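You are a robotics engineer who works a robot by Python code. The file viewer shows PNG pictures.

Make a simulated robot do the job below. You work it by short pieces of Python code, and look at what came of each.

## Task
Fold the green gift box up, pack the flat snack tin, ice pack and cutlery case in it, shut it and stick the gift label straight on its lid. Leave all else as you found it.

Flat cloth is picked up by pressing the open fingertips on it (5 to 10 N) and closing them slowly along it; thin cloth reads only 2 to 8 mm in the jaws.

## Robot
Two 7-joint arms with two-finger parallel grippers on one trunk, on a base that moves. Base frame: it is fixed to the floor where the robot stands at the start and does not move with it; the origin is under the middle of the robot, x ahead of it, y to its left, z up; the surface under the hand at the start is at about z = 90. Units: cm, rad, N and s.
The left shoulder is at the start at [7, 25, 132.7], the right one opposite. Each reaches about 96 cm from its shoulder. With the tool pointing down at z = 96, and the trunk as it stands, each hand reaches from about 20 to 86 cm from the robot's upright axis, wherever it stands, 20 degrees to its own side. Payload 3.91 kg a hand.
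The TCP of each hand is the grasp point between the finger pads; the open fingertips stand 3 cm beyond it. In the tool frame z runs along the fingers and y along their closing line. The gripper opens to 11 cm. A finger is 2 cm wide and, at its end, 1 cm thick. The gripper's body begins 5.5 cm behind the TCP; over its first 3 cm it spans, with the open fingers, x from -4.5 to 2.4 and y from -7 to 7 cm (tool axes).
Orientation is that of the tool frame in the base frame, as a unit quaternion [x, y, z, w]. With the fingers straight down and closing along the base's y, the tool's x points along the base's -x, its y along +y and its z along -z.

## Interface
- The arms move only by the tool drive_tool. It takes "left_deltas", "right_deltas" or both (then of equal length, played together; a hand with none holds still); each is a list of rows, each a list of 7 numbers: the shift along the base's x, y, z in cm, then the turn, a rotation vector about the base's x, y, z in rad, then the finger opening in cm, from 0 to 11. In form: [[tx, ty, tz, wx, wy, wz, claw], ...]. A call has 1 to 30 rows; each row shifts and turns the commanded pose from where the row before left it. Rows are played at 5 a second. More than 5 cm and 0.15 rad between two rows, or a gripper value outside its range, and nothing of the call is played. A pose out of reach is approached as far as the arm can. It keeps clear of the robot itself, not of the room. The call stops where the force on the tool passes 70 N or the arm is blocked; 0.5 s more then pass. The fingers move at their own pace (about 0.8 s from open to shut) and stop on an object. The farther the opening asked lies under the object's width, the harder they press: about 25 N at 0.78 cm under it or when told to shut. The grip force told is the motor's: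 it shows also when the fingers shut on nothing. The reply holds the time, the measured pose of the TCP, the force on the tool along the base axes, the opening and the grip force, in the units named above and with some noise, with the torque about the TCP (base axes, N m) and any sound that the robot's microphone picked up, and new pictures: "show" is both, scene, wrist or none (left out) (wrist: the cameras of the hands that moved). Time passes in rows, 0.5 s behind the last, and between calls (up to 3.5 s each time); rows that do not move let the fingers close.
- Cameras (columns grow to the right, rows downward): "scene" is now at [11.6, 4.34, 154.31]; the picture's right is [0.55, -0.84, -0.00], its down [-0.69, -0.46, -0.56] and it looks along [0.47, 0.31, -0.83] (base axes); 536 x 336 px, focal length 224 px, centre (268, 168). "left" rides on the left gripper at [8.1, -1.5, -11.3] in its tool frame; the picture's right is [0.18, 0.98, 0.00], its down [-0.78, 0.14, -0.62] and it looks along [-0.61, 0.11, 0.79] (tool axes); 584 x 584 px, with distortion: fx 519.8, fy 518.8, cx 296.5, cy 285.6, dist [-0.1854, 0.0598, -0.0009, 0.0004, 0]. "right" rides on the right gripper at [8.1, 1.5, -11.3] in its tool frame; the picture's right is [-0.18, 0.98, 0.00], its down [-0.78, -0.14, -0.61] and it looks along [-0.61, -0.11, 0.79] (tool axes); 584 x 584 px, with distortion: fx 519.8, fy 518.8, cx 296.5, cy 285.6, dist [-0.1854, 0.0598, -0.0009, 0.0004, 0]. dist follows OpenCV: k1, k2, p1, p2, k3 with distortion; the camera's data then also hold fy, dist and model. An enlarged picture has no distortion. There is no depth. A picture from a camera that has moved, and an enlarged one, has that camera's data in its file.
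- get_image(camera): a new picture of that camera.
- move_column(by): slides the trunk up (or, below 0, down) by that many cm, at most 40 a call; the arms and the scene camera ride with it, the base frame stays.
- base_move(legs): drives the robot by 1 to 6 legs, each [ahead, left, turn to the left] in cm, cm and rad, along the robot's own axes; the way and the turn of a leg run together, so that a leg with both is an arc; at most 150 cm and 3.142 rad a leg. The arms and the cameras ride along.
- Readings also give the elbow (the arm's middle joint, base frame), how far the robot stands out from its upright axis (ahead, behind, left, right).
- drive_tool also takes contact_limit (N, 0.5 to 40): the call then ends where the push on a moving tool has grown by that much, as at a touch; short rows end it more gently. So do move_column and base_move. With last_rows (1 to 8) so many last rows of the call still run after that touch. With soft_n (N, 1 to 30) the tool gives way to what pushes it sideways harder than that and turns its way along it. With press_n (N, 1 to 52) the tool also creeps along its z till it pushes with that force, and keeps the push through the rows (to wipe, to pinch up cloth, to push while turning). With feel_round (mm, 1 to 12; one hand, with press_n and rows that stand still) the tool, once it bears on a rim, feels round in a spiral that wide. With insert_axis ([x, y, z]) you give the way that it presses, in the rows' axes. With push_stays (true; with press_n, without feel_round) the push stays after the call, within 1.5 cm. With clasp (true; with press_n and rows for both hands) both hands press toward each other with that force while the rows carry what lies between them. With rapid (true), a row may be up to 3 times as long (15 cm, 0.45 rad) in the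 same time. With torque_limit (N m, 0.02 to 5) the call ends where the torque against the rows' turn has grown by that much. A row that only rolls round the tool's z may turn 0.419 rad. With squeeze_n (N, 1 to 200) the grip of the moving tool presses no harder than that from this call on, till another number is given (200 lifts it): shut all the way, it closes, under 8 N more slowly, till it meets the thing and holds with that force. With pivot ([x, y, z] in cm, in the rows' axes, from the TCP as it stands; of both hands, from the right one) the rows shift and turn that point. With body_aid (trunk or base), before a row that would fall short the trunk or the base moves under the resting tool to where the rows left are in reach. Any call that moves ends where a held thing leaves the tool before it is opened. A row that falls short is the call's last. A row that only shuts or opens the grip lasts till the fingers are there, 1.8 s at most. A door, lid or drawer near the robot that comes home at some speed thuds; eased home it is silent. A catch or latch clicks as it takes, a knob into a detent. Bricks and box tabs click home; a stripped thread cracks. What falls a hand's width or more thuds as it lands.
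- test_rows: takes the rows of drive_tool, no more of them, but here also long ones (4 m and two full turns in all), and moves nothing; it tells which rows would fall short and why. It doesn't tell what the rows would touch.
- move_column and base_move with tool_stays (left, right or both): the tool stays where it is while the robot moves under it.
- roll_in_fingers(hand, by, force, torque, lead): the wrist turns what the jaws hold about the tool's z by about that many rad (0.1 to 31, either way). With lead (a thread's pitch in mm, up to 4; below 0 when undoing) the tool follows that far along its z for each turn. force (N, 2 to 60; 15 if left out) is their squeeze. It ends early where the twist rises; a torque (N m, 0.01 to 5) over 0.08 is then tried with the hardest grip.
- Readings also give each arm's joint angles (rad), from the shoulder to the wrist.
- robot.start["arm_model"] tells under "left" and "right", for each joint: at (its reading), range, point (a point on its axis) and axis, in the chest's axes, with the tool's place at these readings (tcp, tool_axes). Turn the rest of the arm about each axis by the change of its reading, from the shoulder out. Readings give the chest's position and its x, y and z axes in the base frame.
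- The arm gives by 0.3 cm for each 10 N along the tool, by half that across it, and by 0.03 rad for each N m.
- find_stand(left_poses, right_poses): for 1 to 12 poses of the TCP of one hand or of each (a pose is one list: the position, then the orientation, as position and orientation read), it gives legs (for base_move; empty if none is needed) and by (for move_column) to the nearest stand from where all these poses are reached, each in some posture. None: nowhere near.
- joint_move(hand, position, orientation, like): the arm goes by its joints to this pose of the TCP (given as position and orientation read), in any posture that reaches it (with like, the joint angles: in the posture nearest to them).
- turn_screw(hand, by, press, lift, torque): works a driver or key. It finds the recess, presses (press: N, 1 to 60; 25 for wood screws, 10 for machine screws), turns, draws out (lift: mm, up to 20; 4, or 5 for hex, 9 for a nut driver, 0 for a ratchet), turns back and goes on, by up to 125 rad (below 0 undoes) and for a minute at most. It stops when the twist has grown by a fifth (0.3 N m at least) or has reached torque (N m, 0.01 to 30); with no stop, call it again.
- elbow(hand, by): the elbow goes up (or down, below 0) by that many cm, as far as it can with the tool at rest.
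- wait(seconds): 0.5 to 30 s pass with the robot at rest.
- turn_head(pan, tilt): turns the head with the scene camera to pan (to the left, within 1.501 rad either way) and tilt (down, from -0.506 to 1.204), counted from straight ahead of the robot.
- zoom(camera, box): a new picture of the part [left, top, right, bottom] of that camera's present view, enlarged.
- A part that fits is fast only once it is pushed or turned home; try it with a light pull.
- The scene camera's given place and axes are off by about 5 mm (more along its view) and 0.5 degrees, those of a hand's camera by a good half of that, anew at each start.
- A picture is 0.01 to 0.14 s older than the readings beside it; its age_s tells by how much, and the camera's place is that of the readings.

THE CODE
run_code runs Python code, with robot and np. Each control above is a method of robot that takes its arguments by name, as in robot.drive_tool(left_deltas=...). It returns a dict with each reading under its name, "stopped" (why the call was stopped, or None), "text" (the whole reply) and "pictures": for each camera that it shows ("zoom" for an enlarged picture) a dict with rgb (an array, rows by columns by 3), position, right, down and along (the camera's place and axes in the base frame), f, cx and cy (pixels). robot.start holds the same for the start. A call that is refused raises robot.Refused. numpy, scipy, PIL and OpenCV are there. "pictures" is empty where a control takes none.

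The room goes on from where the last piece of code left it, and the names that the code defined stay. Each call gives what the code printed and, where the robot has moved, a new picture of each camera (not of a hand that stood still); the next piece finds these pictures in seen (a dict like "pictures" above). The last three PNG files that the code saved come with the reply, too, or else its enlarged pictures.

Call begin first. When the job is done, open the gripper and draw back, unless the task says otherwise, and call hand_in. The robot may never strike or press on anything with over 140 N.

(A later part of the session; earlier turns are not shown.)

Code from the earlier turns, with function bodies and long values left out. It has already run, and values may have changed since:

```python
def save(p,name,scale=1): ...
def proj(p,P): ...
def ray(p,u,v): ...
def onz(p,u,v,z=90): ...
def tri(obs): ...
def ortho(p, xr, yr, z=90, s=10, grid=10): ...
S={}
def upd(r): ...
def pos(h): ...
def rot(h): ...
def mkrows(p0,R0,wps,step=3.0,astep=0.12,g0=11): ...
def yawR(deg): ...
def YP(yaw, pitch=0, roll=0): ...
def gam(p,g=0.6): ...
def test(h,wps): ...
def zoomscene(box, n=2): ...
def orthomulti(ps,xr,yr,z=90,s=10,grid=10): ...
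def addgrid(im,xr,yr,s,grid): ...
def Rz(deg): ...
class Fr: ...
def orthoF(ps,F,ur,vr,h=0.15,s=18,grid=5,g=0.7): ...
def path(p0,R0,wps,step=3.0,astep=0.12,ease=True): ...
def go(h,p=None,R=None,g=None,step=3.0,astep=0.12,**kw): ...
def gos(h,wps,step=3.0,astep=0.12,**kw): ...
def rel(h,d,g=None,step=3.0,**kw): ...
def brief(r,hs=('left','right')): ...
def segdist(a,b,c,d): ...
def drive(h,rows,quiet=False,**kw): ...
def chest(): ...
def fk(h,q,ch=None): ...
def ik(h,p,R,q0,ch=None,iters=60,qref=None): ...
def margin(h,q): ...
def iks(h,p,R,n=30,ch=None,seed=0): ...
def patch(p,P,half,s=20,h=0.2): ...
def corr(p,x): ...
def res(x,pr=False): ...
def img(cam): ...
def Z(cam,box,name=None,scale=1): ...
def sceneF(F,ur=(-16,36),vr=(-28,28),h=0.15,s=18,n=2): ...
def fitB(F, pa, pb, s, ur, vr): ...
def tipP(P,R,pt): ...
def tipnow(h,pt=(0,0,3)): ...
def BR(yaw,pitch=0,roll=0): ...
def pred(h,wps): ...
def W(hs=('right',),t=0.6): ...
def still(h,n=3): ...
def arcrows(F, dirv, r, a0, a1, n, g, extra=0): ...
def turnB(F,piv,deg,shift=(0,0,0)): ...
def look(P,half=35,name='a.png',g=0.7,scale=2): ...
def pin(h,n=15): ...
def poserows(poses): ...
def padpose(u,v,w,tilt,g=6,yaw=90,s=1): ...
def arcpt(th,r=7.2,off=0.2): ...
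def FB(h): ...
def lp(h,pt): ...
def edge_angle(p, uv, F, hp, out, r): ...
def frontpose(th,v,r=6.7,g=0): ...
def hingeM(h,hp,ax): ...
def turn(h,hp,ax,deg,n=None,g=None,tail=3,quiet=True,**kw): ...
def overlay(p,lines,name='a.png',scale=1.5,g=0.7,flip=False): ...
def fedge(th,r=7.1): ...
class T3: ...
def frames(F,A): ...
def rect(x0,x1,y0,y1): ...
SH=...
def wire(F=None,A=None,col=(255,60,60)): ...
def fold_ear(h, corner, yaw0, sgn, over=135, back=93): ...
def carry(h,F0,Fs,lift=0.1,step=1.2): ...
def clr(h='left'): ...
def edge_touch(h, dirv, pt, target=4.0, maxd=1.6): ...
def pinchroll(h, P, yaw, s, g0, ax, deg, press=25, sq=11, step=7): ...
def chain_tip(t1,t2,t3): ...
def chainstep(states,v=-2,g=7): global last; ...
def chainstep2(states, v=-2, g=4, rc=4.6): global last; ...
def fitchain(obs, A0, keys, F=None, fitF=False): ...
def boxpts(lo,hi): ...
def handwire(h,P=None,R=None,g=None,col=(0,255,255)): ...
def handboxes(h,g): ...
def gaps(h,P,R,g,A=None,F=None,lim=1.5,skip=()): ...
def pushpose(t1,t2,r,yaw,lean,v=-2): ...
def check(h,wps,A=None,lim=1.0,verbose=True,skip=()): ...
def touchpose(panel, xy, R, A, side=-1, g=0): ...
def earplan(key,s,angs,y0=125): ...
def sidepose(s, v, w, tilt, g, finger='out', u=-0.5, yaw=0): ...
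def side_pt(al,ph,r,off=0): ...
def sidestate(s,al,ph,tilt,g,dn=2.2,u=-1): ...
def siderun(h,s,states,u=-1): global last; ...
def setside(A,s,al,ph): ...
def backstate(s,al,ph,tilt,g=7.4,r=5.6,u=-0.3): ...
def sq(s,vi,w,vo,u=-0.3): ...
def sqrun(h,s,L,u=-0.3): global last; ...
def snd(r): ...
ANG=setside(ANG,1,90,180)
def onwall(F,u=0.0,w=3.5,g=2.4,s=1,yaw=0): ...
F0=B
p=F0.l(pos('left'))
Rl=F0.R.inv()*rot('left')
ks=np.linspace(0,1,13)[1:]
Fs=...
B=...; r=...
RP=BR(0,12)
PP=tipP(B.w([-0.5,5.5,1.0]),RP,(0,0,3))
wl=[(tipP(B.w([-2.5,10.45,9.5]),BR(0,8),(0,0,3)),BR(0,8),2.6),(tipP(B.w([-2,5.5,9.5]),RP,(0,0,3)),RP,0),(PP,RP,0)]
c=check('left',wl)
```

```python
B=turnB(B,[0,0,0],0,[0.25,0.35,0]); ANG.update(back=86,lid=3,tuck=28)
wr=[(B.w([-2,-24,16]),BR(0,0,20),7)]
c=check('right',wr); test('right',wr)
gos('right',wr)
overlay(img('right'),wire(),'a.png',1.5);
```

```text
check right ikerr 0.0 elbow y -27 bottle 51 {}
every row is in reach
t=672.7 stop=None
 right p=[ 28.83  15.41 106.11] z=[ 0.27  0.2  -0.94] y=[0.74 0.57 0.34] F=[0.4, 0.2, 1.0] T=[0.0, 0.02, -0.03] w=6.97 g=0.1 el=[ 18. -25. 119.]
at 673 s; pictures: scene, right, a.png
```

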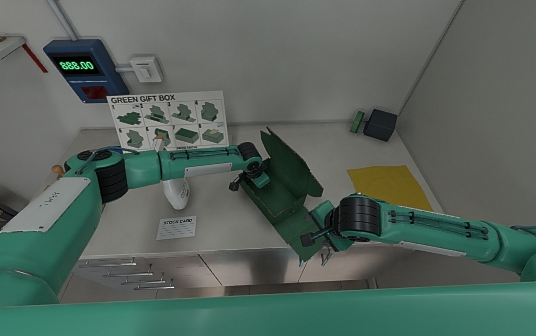

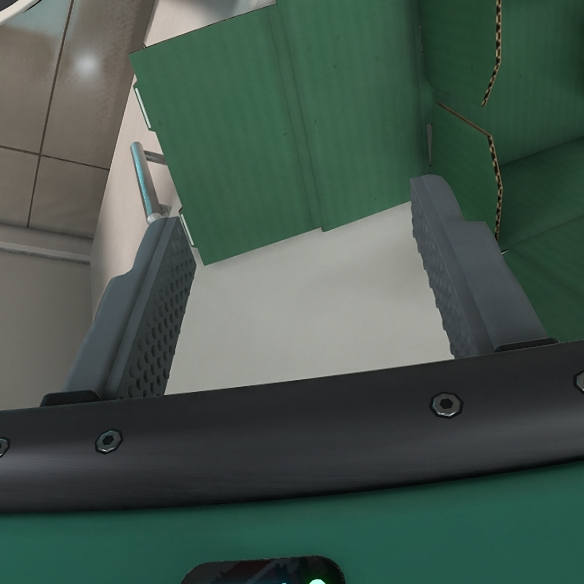

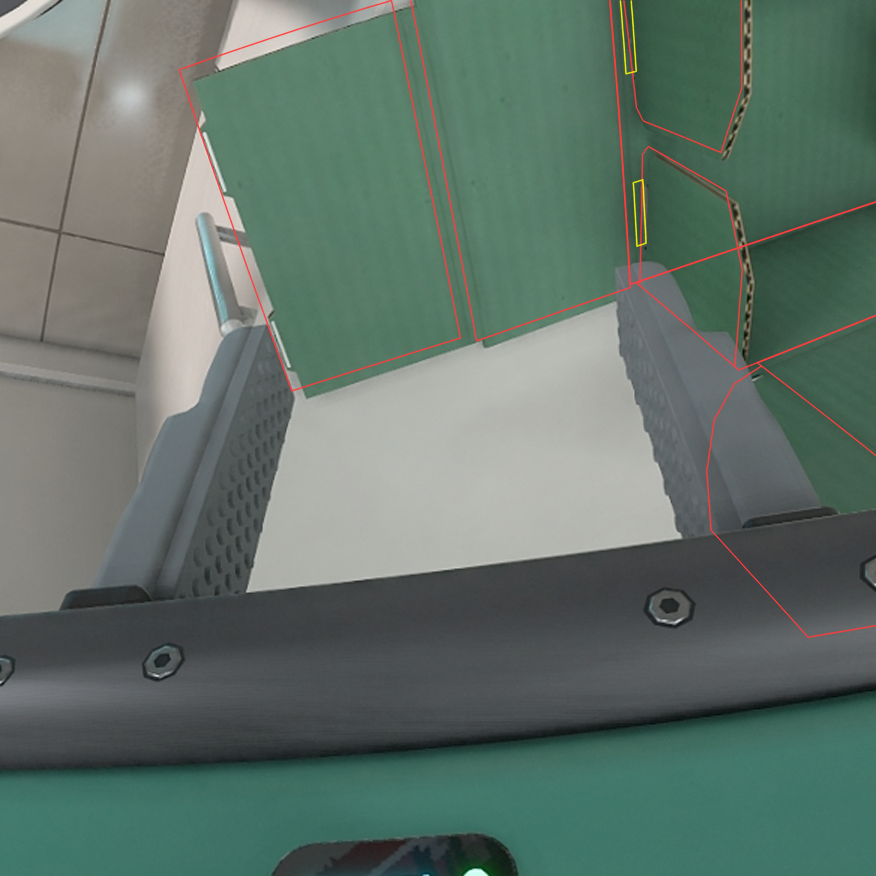

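```python
p=img('right')
for uv in [(193,79),(307,398),(486,346),(414,8)]:
    print(B.l(onz(p,uv[0]/1.5,uv[1]/1.5,90.3)))
print(SH['sr2'],SH['sr'])
ps=img('scene')
q=Z('scene',[290,235,350,273]); save(q,'a.png',1.5)
```

```text
[ -5.89 -25.62   0.3 ]
[  6.81 -25.46   0.3 ]
[  7.34 -17.75   0.3 ]
[ -6.18 -18.07   0.3 ]
[(0, -6.6), (7.2, -6.3), (7.2, 6.3), (0, 6.6), (0, -6.6)] [(0, -7), (7.35, -7), (7.35, 7), (0, 7), (0, -7)]
at 673 s; pictures: a.png
```

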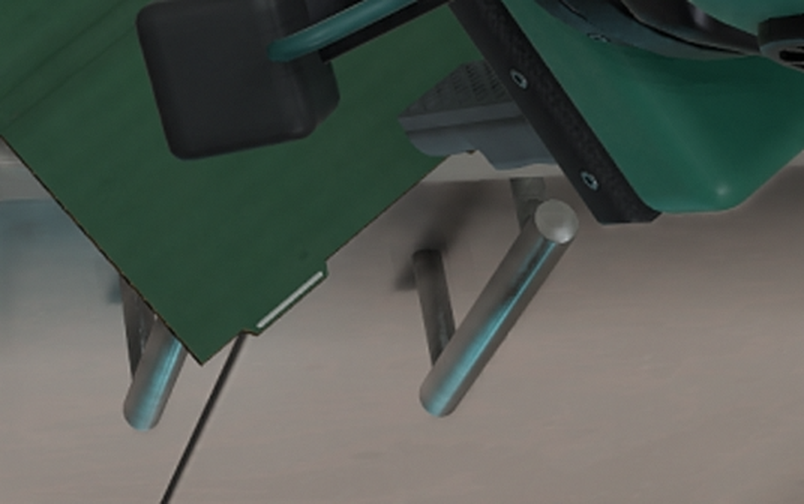

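```python
B=turnB(B,[0,0,0],0.7,[0.14,0.3,0]); print(B.o,B.deg)
X,res=tri([(q,555/1.5,220/1.5),(p,232/1.5,326/1.5)]); print('handle top',X,res)
w0=sidepose(-1,26.4,-1.8,35,7,u=-1)
print(w0[0]+w0[1].apply([[0,3.5,3],[0,-3.5,3],[-1,-4.5,3]]))
wr=[(w0[0]+B.d([0,-2,4]),w0[1],7),w0]
c=check('right',wr); test('right',wr)
if X[2]<86 and c[1]>-31:
    gos('right',wr,step=1.5)
overlay(img('right'),wire(),'a.png',1.5);
```

```text
[49.05 28.59 90.  ] -51.3
handle top [31.04  6.4  82.33] [0. 0.]
[[32.3  16.45 92.22]
 [27.82 12.87 88.2 ]
 [27.81 11.57 87.63]]
check right ikerr 0.0 elbow y -27 bottle 52 {'tip-1/table': -2.4, 'fin-1/table': -0.6}
every row is in reach
t=675.5 stop=None
 right p=[28.66 13.38 92.57] z=[ 0.45  0.36 -0.82] y=[0.63 0.52 0.58] F=[0.2, 0.2, -0.2] T=[-0.03, 0.04, 0.01] w=6.97 g=0.1 el=[ 10. -28. 118.]
at 675 s; pictures: scene, right, a.png
```

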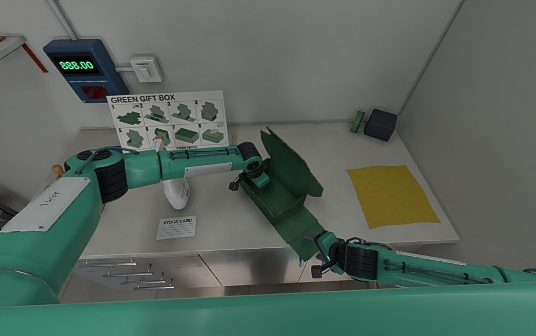

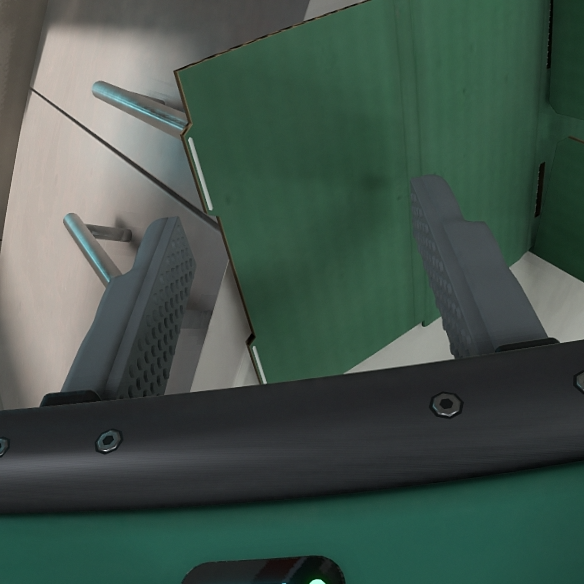

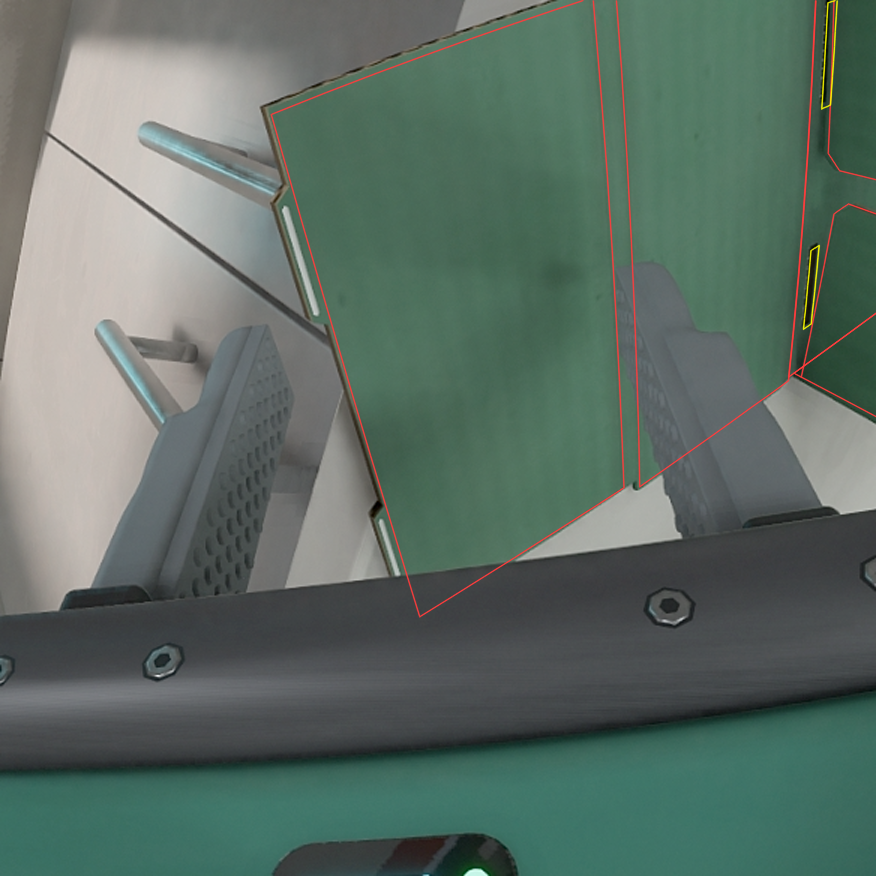

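```python
last=w0
r=siderun('right',-1,[(0,0,35,7),(3,2,35,7),(6,4,35,7),(10,7,35,7),(15,10,35,7)])
if not r['bad'] and np.linalg.norm(FB('right'))<7:
    r=siderun('right',-1,[(21,11,35,7),(27,12,35,7),(33,12,35,7),(39,12,35,7)])
a=overlay(img('right'),wire(A=setside(ANG,-1,39,12)),None,1.1)
if not r['bad'] and np.linalg.norm(FB('right'))<7:
    r=siderun('right',-1,[(45,12,34,7),(52,12,30,6),(60,12,25,6)])
A=setside(ANG,-1,60,12); b=overlay(img('right'),wire(A=A),None,1.1); save(np.hstack([a,b]),'a.png')
print(FB('left'))
```

```text
(15, 10, 35, 7) [ 0.05 -1.06 -1.4 ] [12.87, -27.08, 118.94]
(39, 12, 35, 7) [ 0.01 -1.42 -0.4 ] [16.7, -25.12, 119.05]
(60, 12, 25, 6) [ 0.47 -1.02 -0.9 ] [22.58, -21.05, 118.95]
[-0.91 -0.17 19.  ]
at 680 s; pictures: scene, right, a.png
```

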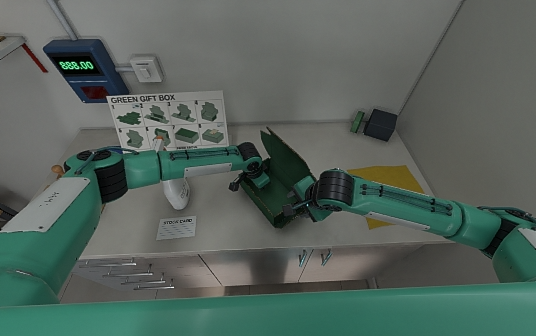

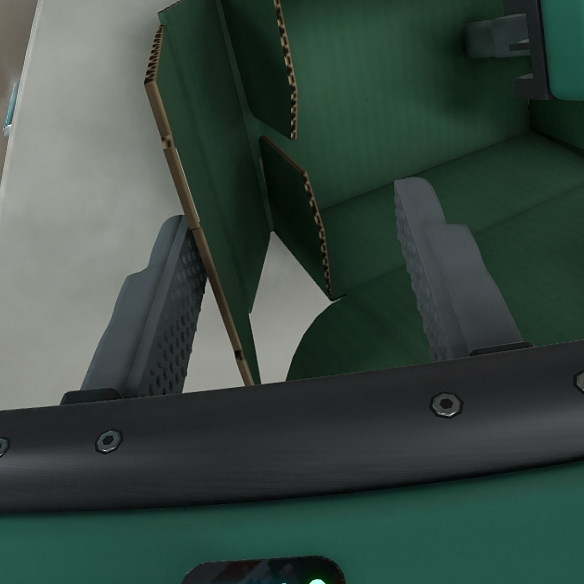

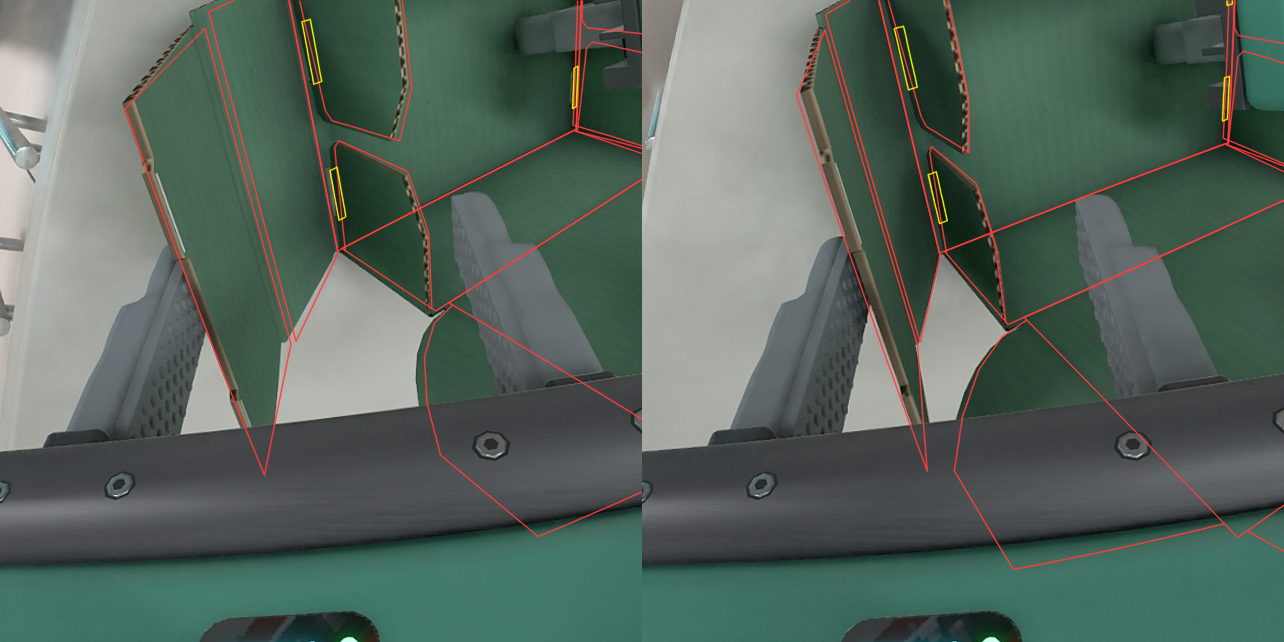

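```python
r=siderun('right',-1,[(67,14,22,5),(74,15,18,5),(81,16,14,4.5),(88,18,10,4)])
if not r['bad'] and np.linalg.norm(FB('right'))<7:
    r=siderun('right',-1,[(90,26,9,4),(90,36,8,4)])
a=overlay(img('right'),wire(A=setside(ANG,-1,90,36)),None,1.1)
if not r['bad']:
    r=siderun('right',-1,[(88,28,9,5),(80,22,12,6),(70,16,16,7),(60,12,20,8),(50,8,22,8)])
    rel('right',B.d([0,-1,6]),quiet=True)
A=setside(ANG,-1,57,10); b=overlay(img('right'),wire(A=A),None,1.1); save(np.hstack([a,b]),'a.png')
print(FB('left'),S['right_elbow'])
```

```text
(88, 18, 10, 4) [-0.31  0.25  0.3 ] [28.87, -13.2, 119.49]
(90, 36, 8, 4) [ 0.65 -1.42  0.7 ] [29.95, -11.47, 119.5]
(50, 8, 22, 8) [-0.13 -0.16 -0.5 ] [21.99, -21.29, 118.85]
[-0.78 -0.02 18.6 ] [23.49, -22.07, 121.08]
at 686 s; pictures: scene, right, a.png
```

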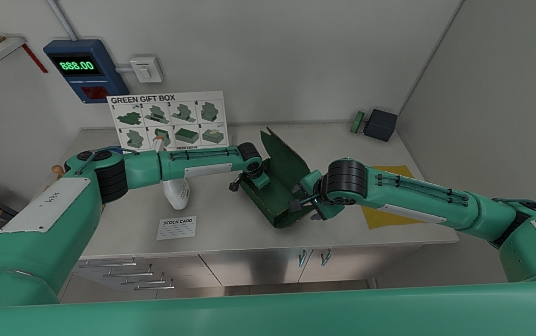

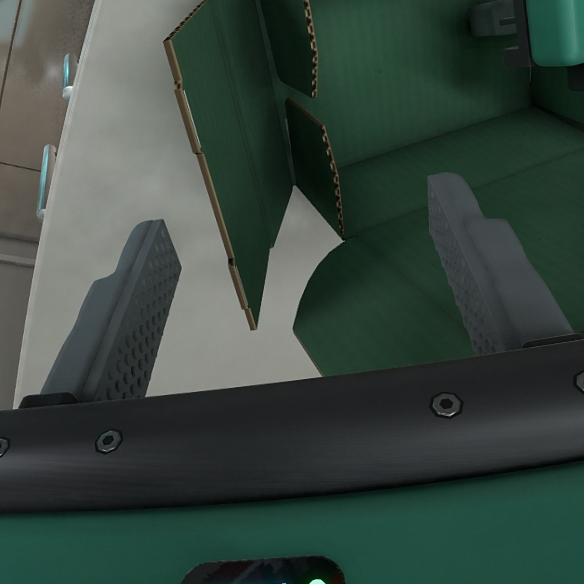

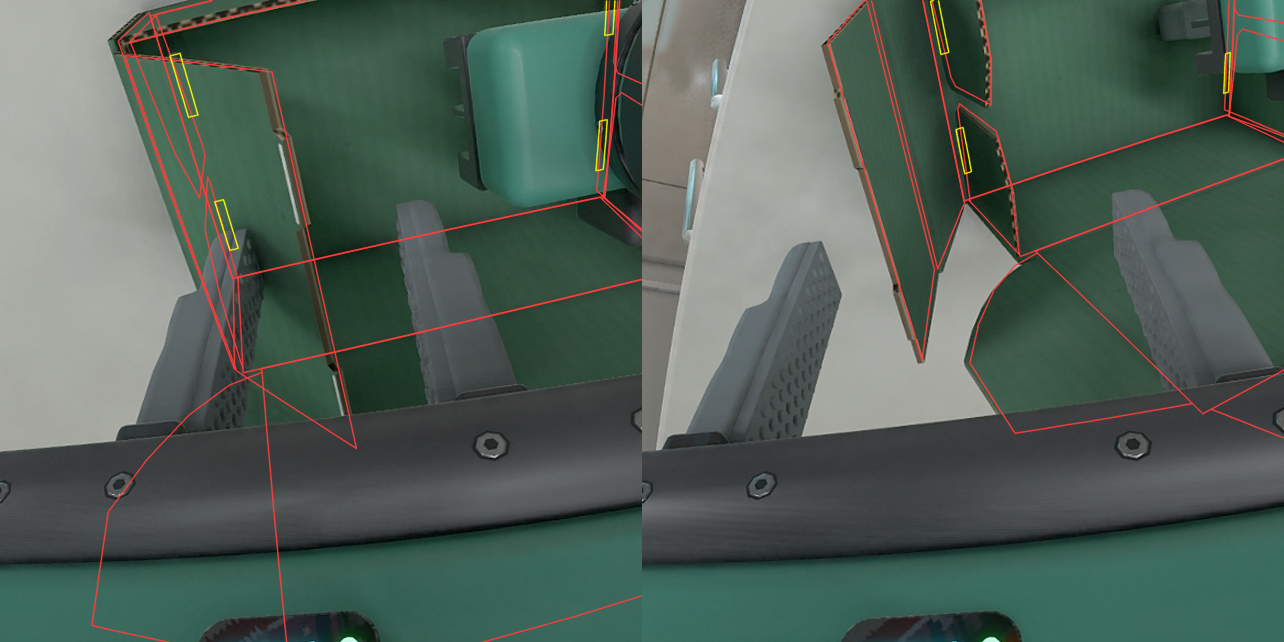

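```python
st=[(50,8,32),(58,12,30),(68,15,24),(78,17,18),(88,20,12),(90,32,8),(90,45,4),(90,58,2),(90,70,0),(90,82,0),(90,92,0)]
ps=[backstate(-1,*x) for x in st]
A0=setside(ANG,-1,57,10)
pre=[(pos('right')+B.d([0,-8,2]),BR(0,0,28),7.4),(ps[0][0]+B.d([0,-1.5,2]),ps[0][1],7.4),ps[0]]
c=check('right',pre,A=A0); test('right',pre+ps)
if c[1]>-31.5:
    gos('right',pre)
    r=drive('right',poserows(ps[:7])+still('right',2)); print(FB('right'))
    a=overlay(img('right'),wire(A=setside(ANG,-1,90,45)),None,1.1)
    if not r['bad'] and np.linalg.norm(FB('right'))<7:
        r=drive('right',poserows(ps[6:])+still('right',3)); print(FB('right')); last=ps[-1]
    A=setside(ANG,-1,90,92); b=overlay(img('right'),wire(A=A),None,1.1); save(np.hstack([a,b]),'a.png')
```

```text
check right ikerr 4.1 elbow y -28 bottle 48 {}
right hand would fall short: row 1 (row 1: joint 4 at its end (1 is at the shoulder); short by 2.6 cm and 0.035 rad; another posture of the arm reaches the last pose; with body_aid the robot looks for a place from which the rows are in reach)
t=686.7 stop=None
 right p=[ 30.58  15.12 112.12] z=[ 0.34  0.27 -0.9 ] y=[0.7  0.56 0.44] F=[-1.1, 0.2, 0.8] T=[0.01, 0.01, -0.01] w=7.44 g=0.1 el=[ 19. -26. 123.]
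  | right hand out of reach, approached as far as the arm can: row 3 (row 3: joint 4 at its end (1 is at the shoulder); short by 2.8 cm and 0.035 rad)
t=688.6 stop=None
 right p=[ 40.95  23.26 115.65] z=[-0.03 -0.02 -1.  ] y=[ 0.78  0.63 -0.03] F=[-1.0, 0.2, 1.0] T=[-0.01, -0.01, 0.0] w=7.44 g=0.1 el=[ 34. -12. 128.]
[-0.78 -0.66  1.  ]
t=690.1 stop=None
 right p=[ 42.64  24.67 111.77] z=[-0.08 -0.06 -1.  ] y=[ 0.77  0.62 -0.1 ] F=[-0.1, 0.0, 0.1] T=[-0.02, -0.02, 0.04] w=7.44 g=0.1 el=[ 35. -10. 129.]
[-0.06 -0.08  0.1 ]
at 690 s; pictures: scene, right, a.png
```

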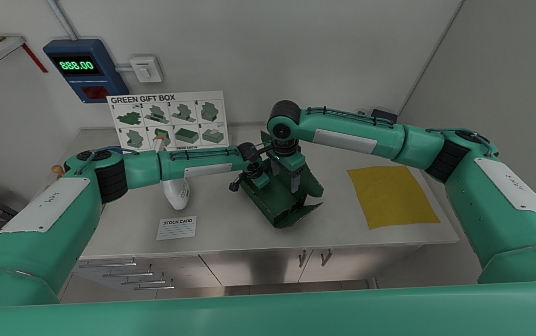

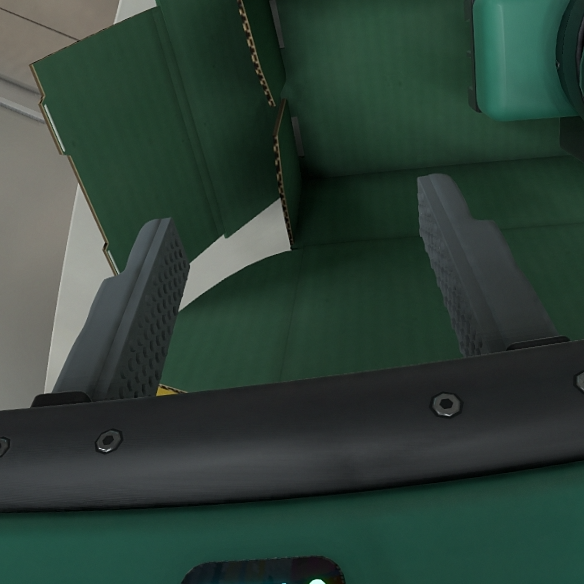

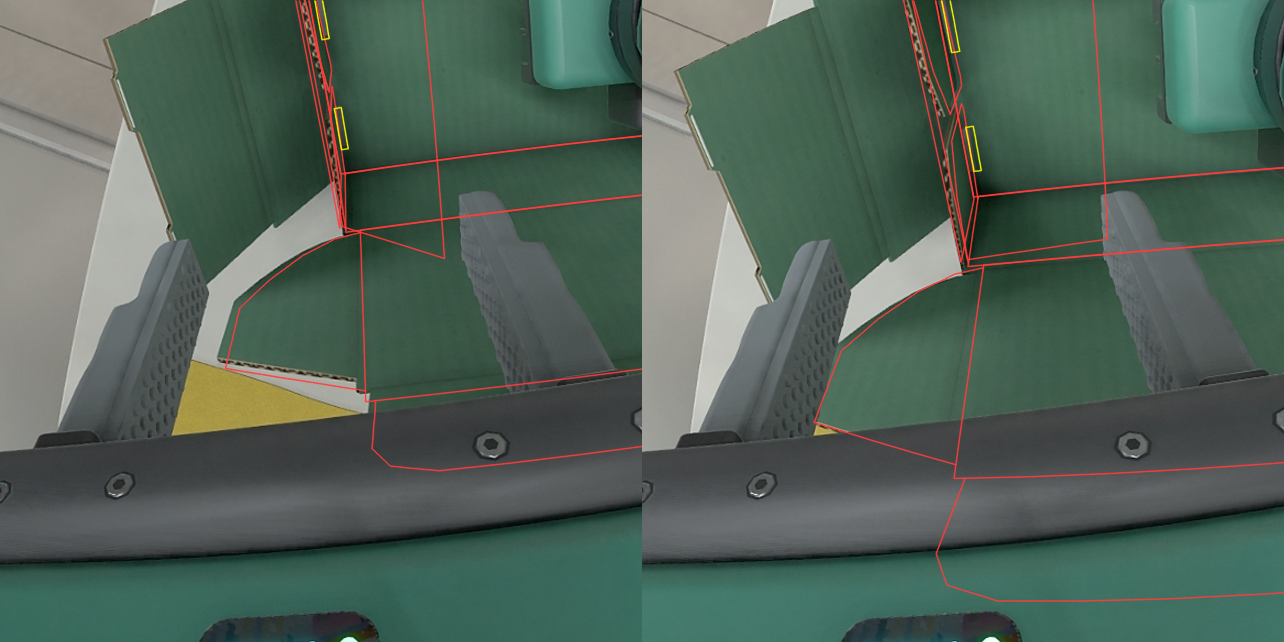

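```python
rel('left',[0,0,2.2],quiet=True); print(lp('left',(0,0,3)),FB('left'))
r=upd(robot.base_move(legs=[[-6,1,0]],tool_stays='both')); brief(r); print(S['robot x, y, heading'],clr())
go('left',PP,RP,0,quiet=True); pin('left',18)
pre=[(B.w([-1,-14,22]),BR(0,0,15),7.4),(ps[0][0]+B.d([0,-0.5,7]),BR(0,0,28),7.4),(ps[0][0]+B.d([0,-1.2,2]),ps[0][1],7.4),ps[0]]
c=check('right',pre,A=A0); test('right',pre+ps)
```

```text
[-0.95  4.48  1.82] [ 0.55  0.2  -0.2 ]
t=693.7 stop=None
 left p=[51.71 32.63 94.6 ] z=[ 0.13 -0.16 -0.98] y=[0.79 0.62 0.  ] F=[0.5, 0.7, -0.1] T=[0.0, 0.03, -0.03] w=0.00 g=20.3 el=[ 26.  62. 126.]
 right p=[ 42.79  24.63 111.62] z=[-0.08 -0.06 -0.99] y=[ 0.77  0.62 -0.1 ] F=[0.3, -0.7, -0.2] T=[0.02, 0.02, 0.01] w=7.44 g=0.1 el=[ 30.  -9. 129.]
[-15.26, 28.01, 0.071] (14.8, 27.3)
t=696.1 stop=None
 left p=[51.89 32.92 93.34] z=[ 0.13 -0.16 -0.98] y=[0.79 0.61 0.  ] F=[-1.3, 2.8, 19.2] T=[0.12, 0.12, 0.02] w=0.00 g=19.8 el=[ 26.  62. 125.]
check right ikerr 0.0 elbow y -27 bottle 40 {}
every row is in reach
at 696 s; pictures: scene
```

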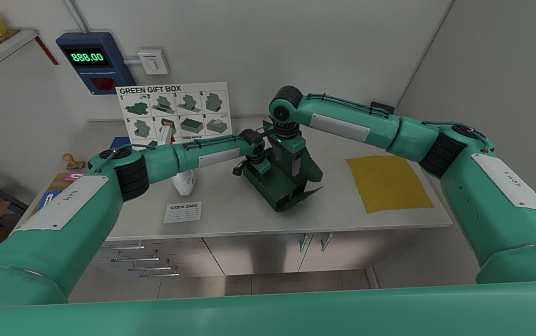

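```python
rel('left',[0,0,2.0],quiet=True)
PP=tipP(B.w([-0.6,5.8,1.0]),RP,(0,0,3)); go('left',PP,RP,0,quiet=True); pin('left',18); print(lp('left',(0,0,3)))
r=gos('right',pre)
if not r['bad']:
    r=drive('right',poserows(ps[:7])+still('right',2)); print(FB('right'))
    a=overlay(img('right'),wire(A=setside(ANG,-1,90,45)),None,1.1)
    if not r['bad'] and np.linalg.norm(FB('right'))<7:
        r=drive('right',poserows(ps[6:])+still('right',3)); print(FB('right')); last=ps[-1]
    A=setside(ANG,-1,90,92); b=overlay(img('right'),wire(A=A),None,1.1); save(np.hstack([a,b]),'a.png')
```

```text
t=699.6 stop=None
 left p=[53.1  33.13 93.33] z=[ 0.13 -0.16 -0.98] y=[0.79 0.61 0.  ] F=[-1.8, 1.6, 17.5] T=[0.11, 0.09, 0.02] w=0.00 g=19.4 el=[ 26.  62. 125.]
[-0.38  5.99  0.4 ]
t=702.5 stop=None
 right p=[ 29.67  13.39 101.01] z=[ 0.41  0.33 -0.85] y=[0.66 0.53 0.53] F=[1.0, 0.1, 0.3] T=[-0.02, -0.01, 0.0] w=7.44 g=0.1 el=[ 12. -28. 125.]
t=704.2 stop=None
 right p=[ 39.78  21.55 104.82] z=[ 0.06  0.04 -1.  ] y=[0.78 0.62 0.07] F=[-0.9, -0.3, 2.4] T=[0.09, -0.07, 0.0] w=7.44 g=0.1 el=[ 26. -14. 125.]
[-0.33 -0.89  2.4 ]
t=705.8 stop=None
 right p=[ 41.56  22.81 101.08] z=[ 0. -0. -1.] y=[ 0.78  0.62 -0.  ] F=[1.6, -0.8, 1.7] T=[0.06, -0.07, -0.06] w=7.45 g=0.4 el=[ 27. -11. 124.]
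[1.62 0.75 1.7 ]
at 706 s; pictures: scene, right, left, a.png
```

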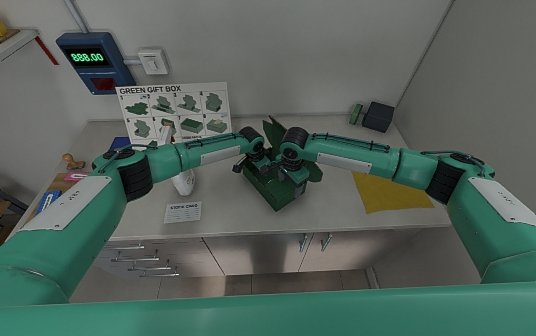

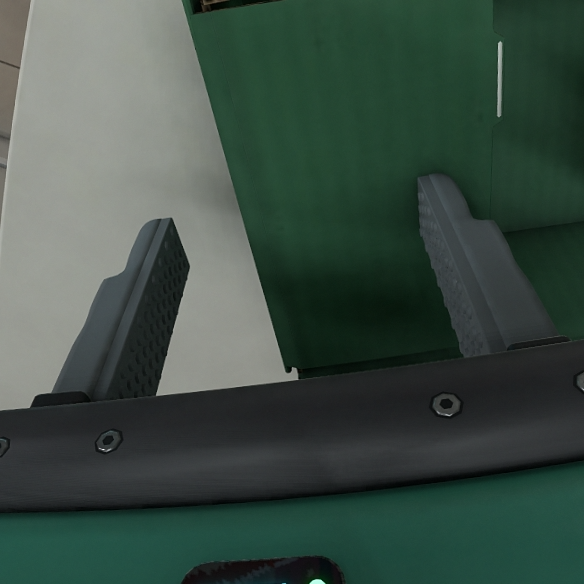

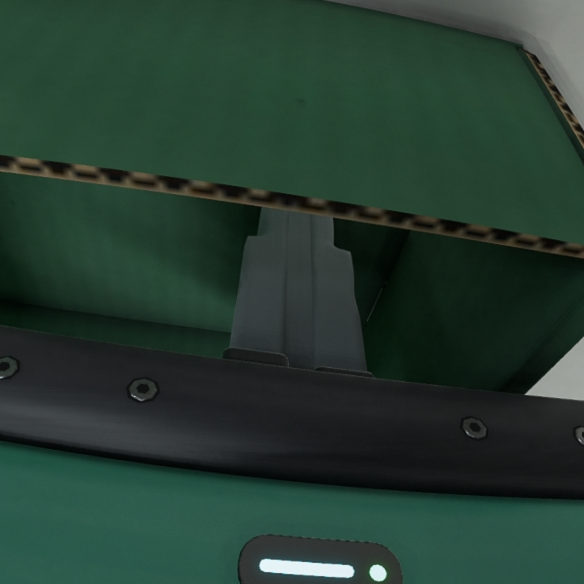

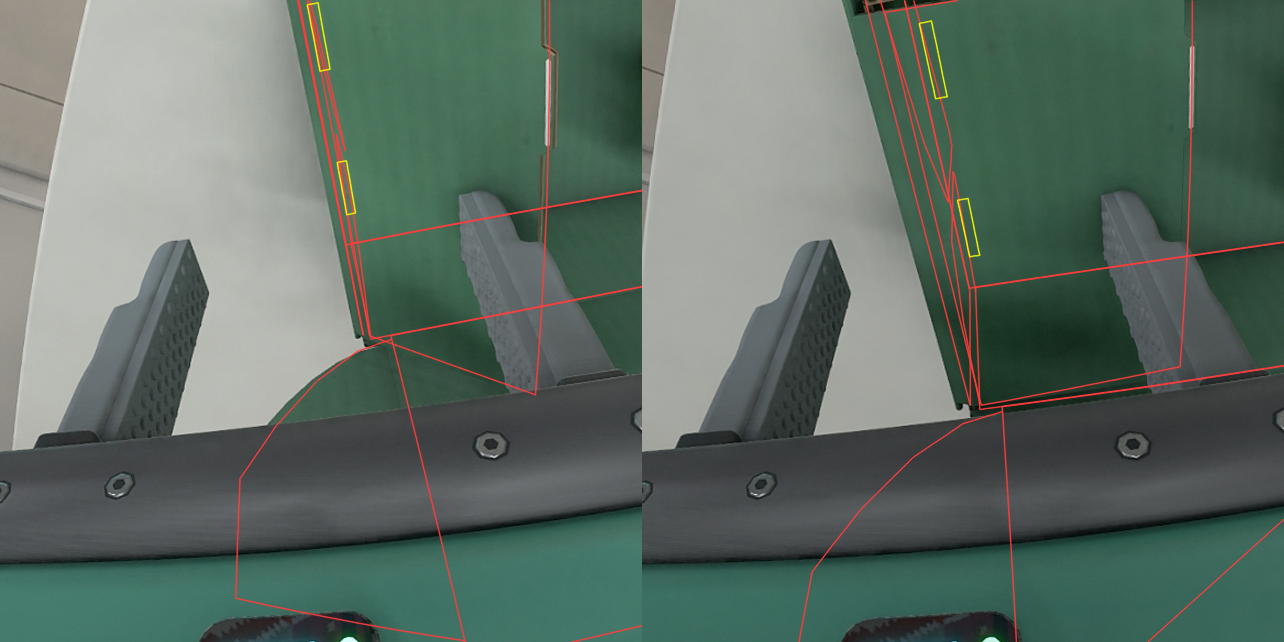

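```python
B=turnB(B,[0,0,0],0,[0.0,-0.15,0])
for x in [(5.6,6.5,12.4),(5.9,5.25,11.6),(6.5,4.05,11.15),(7.5,3.1,11.05)]:
    ok=sqrun('right',-1,[x])
    if not ok: break
A=setside(ANG,-1,90,152); b=overlay(img('right'),wire(A=A),'a.png',1.5)
```

```text
(5.6, 6.5, 12.4) [-0.37  0.81  0.9 ] 6.77 0.5 []
(5.9, 5.25, 11.6) [ 1.33 -0.42  1.9 ] 5.64 0.1 []
(6.5, 4.05, 11.15) [0.34 0.11 2.7 ] 4.68 0.2 []
(7.5, 3.1, 11.05) [0.39 0.33 3.  ] 3.57 0.3 []
at 710 s; pictures: scene, right, a.png
```

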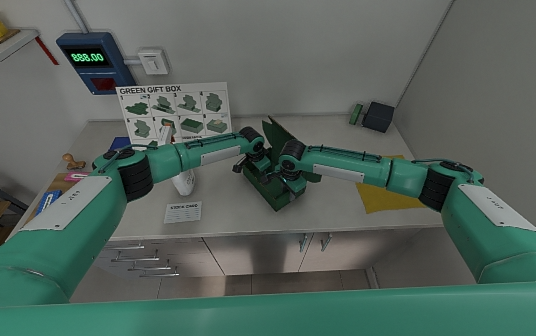

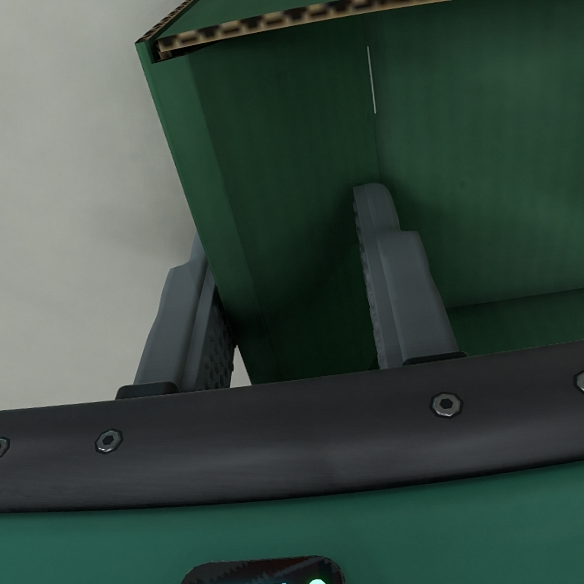

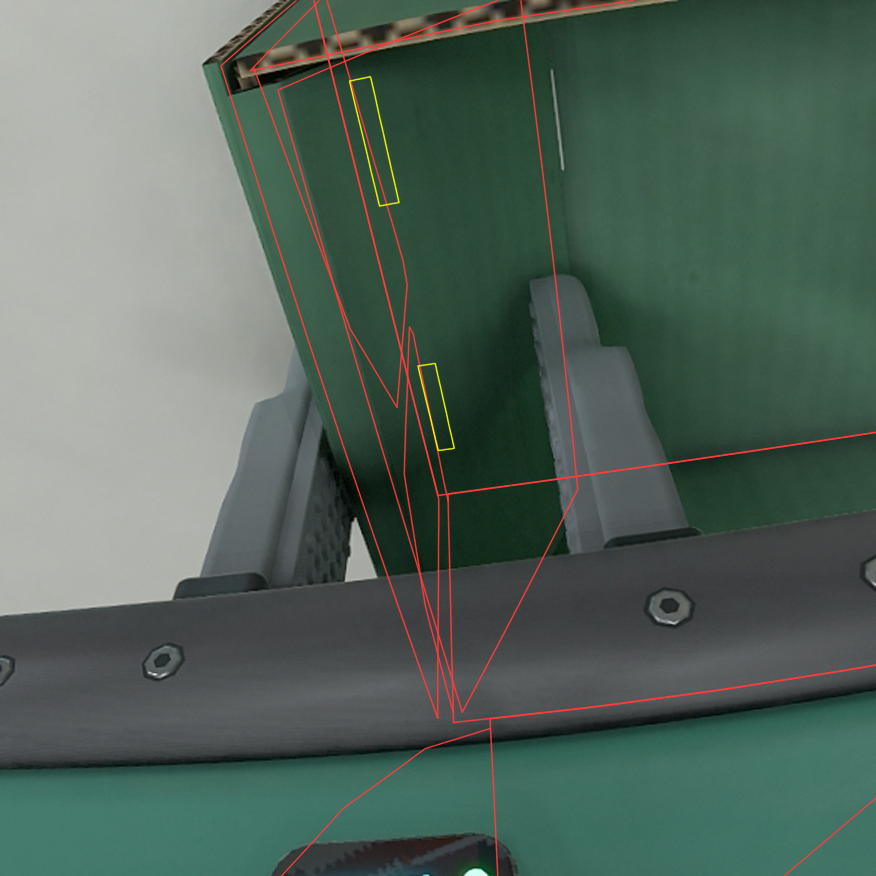

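```python
for x in [(8.3,2.6,11.0),(9.0,2.3,11.0),(9.4,2.2,11.0)]:
    ok=sqrun('right',-1,[x])
    if not ok:
        print('retry'); last=(pos('right'),rot('right'),S['right_grip_width']); ok=sqrun('right',-1,[x])
    if not ok: break
print(lp('right',(0,0,3)),FB('right'))
A=setside(ANG,-1,90,174); b=overlay(img('right'),wire(A=A),'a.png',1.5)
```

```text
(8.3, 2.6, 11.0) [0.69 1.5  2.1 ] 2.72 0.8 []
(9.0, 2.3, 11.0) [0.41 2.75 6.6 ] 2.44 12.1 []
(9.4, 2.2, 11.0) [ 2.44  3.04 11.6 ] 2.13 15.6 []
retry
(9.4, 2.2, 11.0) [ 2.36  4.39 19.  ] 2.11 15.5 []
[-0.3  -9.97  2.64] [ 2.36  4.39 19.  ]
at 714 s; pictures: scene, right, a.png
```

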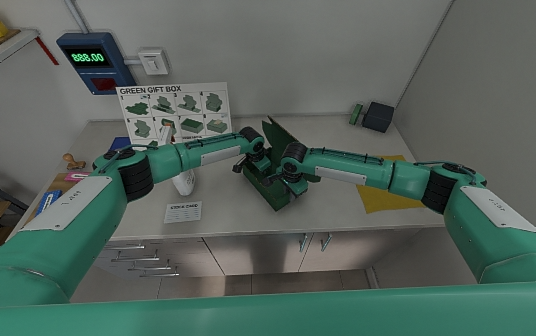

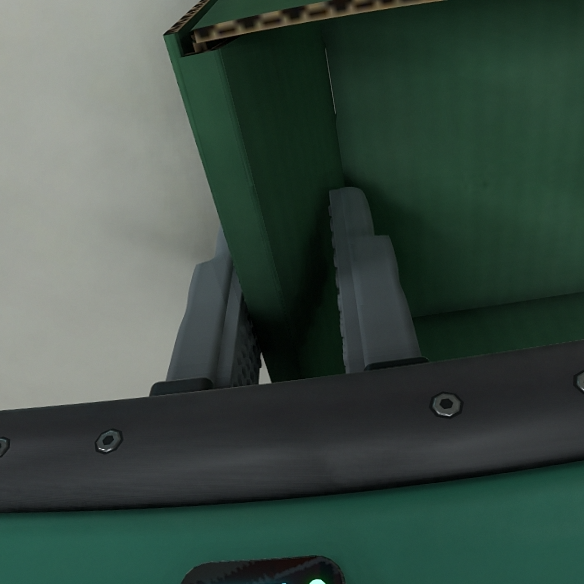

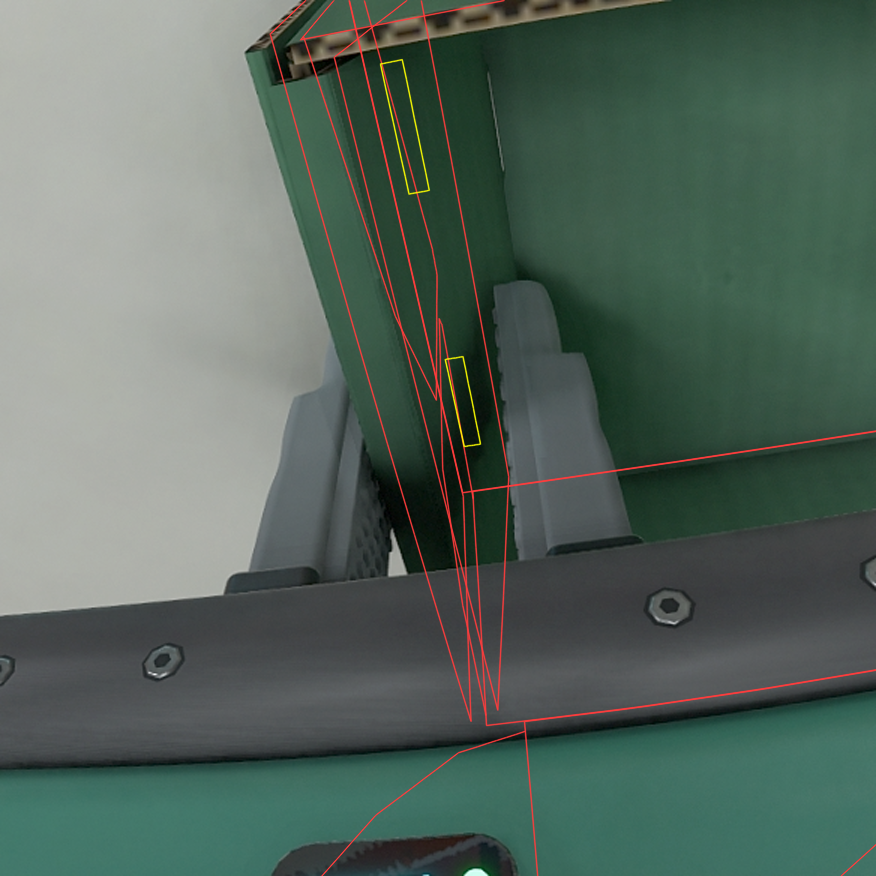

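```python
r=drive('right',[[0,0,0.3,0,0,0,1.9]]*3+[[0]*6+[1.9]]*2,quiet=True); print(lp('right',(0,0,3)),FB('right'),S['right_grip_width'],S['right_grasp_force'],snd(r))
for g in (1.5,1.1):
    w=S['right_grip_width']
    r=drive('right',[list(B.d([0,-(w-g)/4,0.1]))+[0,0,0,g]]*2+[[0]*6+[g]]*2,quiet=True); print(lp('right',(0,0,3)),FB('right'),S['right_grip_width'],S['right_grasp_force'],snd(r))
A=setside(ANG,-1,90,180); b=overlay(img('right'),wire(A=A),'a.png',1.5)
```

```text
[ -0.3  -10.03   2.63] [2.07 7.7  1.  ] 2.19 10.2 []
[ -0.25 -10.4    2.8 ] [ 0.47  9.23 -0.3 ] 1.72 6.7 []
[ -0.26 -10.66   2.84] [-0.01  9.1  -3.3 ] 1.2 8.0 []
at 717 s; pictures: scene, right, a.png
```

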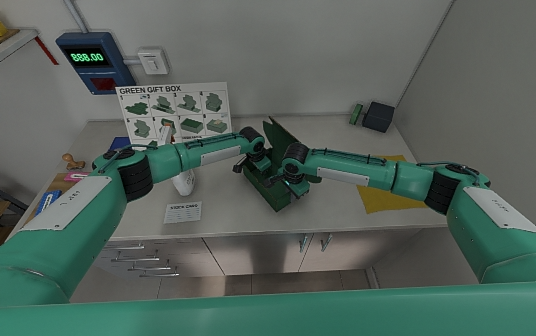

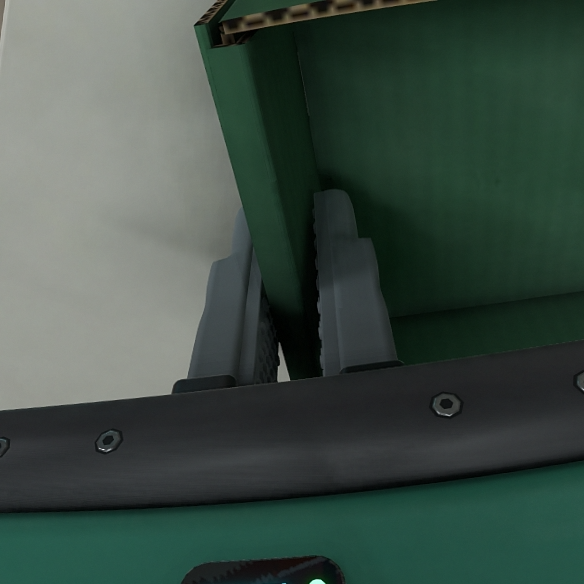

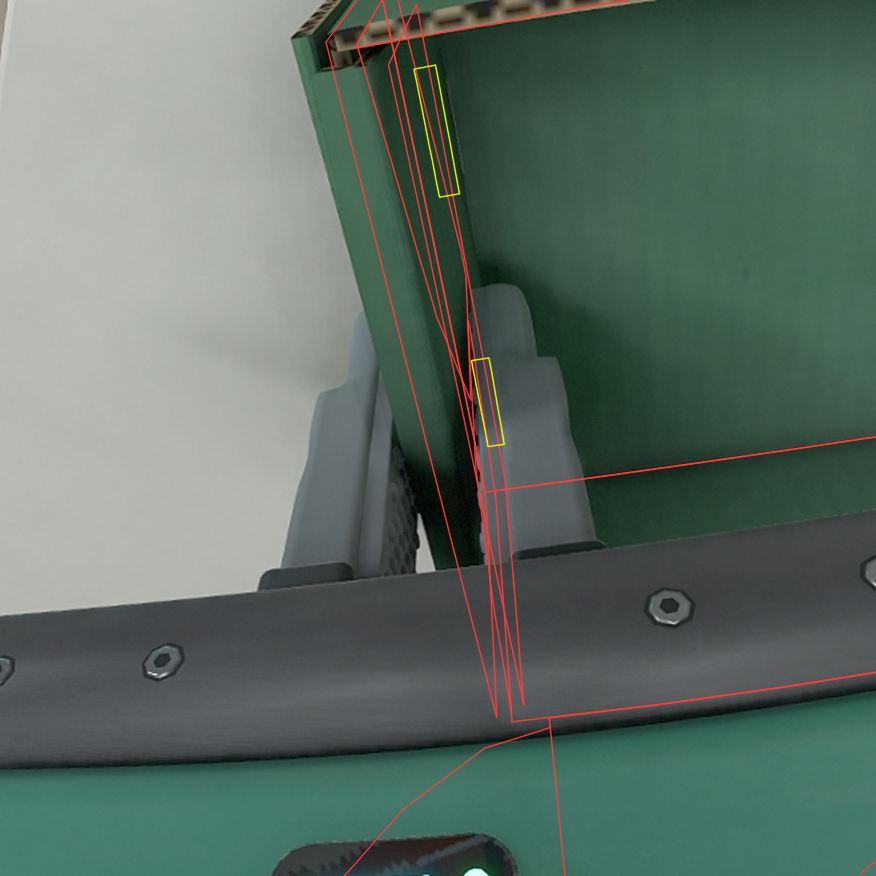

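```python
r=drive('right',[list(B.d([0,0.15,-0.03]))+[0,0,0,0]]*2+[[0]*7]*3,squeeze_n=10,quiet=True); print(lp('right',(0,0,3)),FB('right'),S['right_grip_width'],S['right_grasp_force'],snd(r))
for i in range(4):
    f=FB('right')
    if abs(f[1])<1.5: break
    r=drive('right',[list(B.d([0,0.03*f[1],0.03*f[2]]))+[0,0,0,0]]+[[0]*7]*2,quiet=True); print(lp('right',(0,0,3)),FB('right'),S['right_grip_width'],S['right_grasp_force'],snd(r))
b=overlay(img('right'),wire(A=A),'a.png',1.5)
save(gam(Z('right',[190,0,350,160]),0.55),'b.png',1.5)
```

```text
[ -0.24 -10.7    2.85] [ 0.31  2.31 -1.4 ] 1.02 9.4 []
[ -0.25 -10.7    2.85] [1.08 2.47 1.3 ] 1.03 8.7 []
[ -0.25 -10.69   2.85] [ 1.59 -2.81 -2.  ] 1.04 9.4 []
[ -0.23 -10.69   2.85] [1.5  0.59 0.  ] 1.01 8.2 []
at 720 s; pictures: scene, a.png, b.png
```

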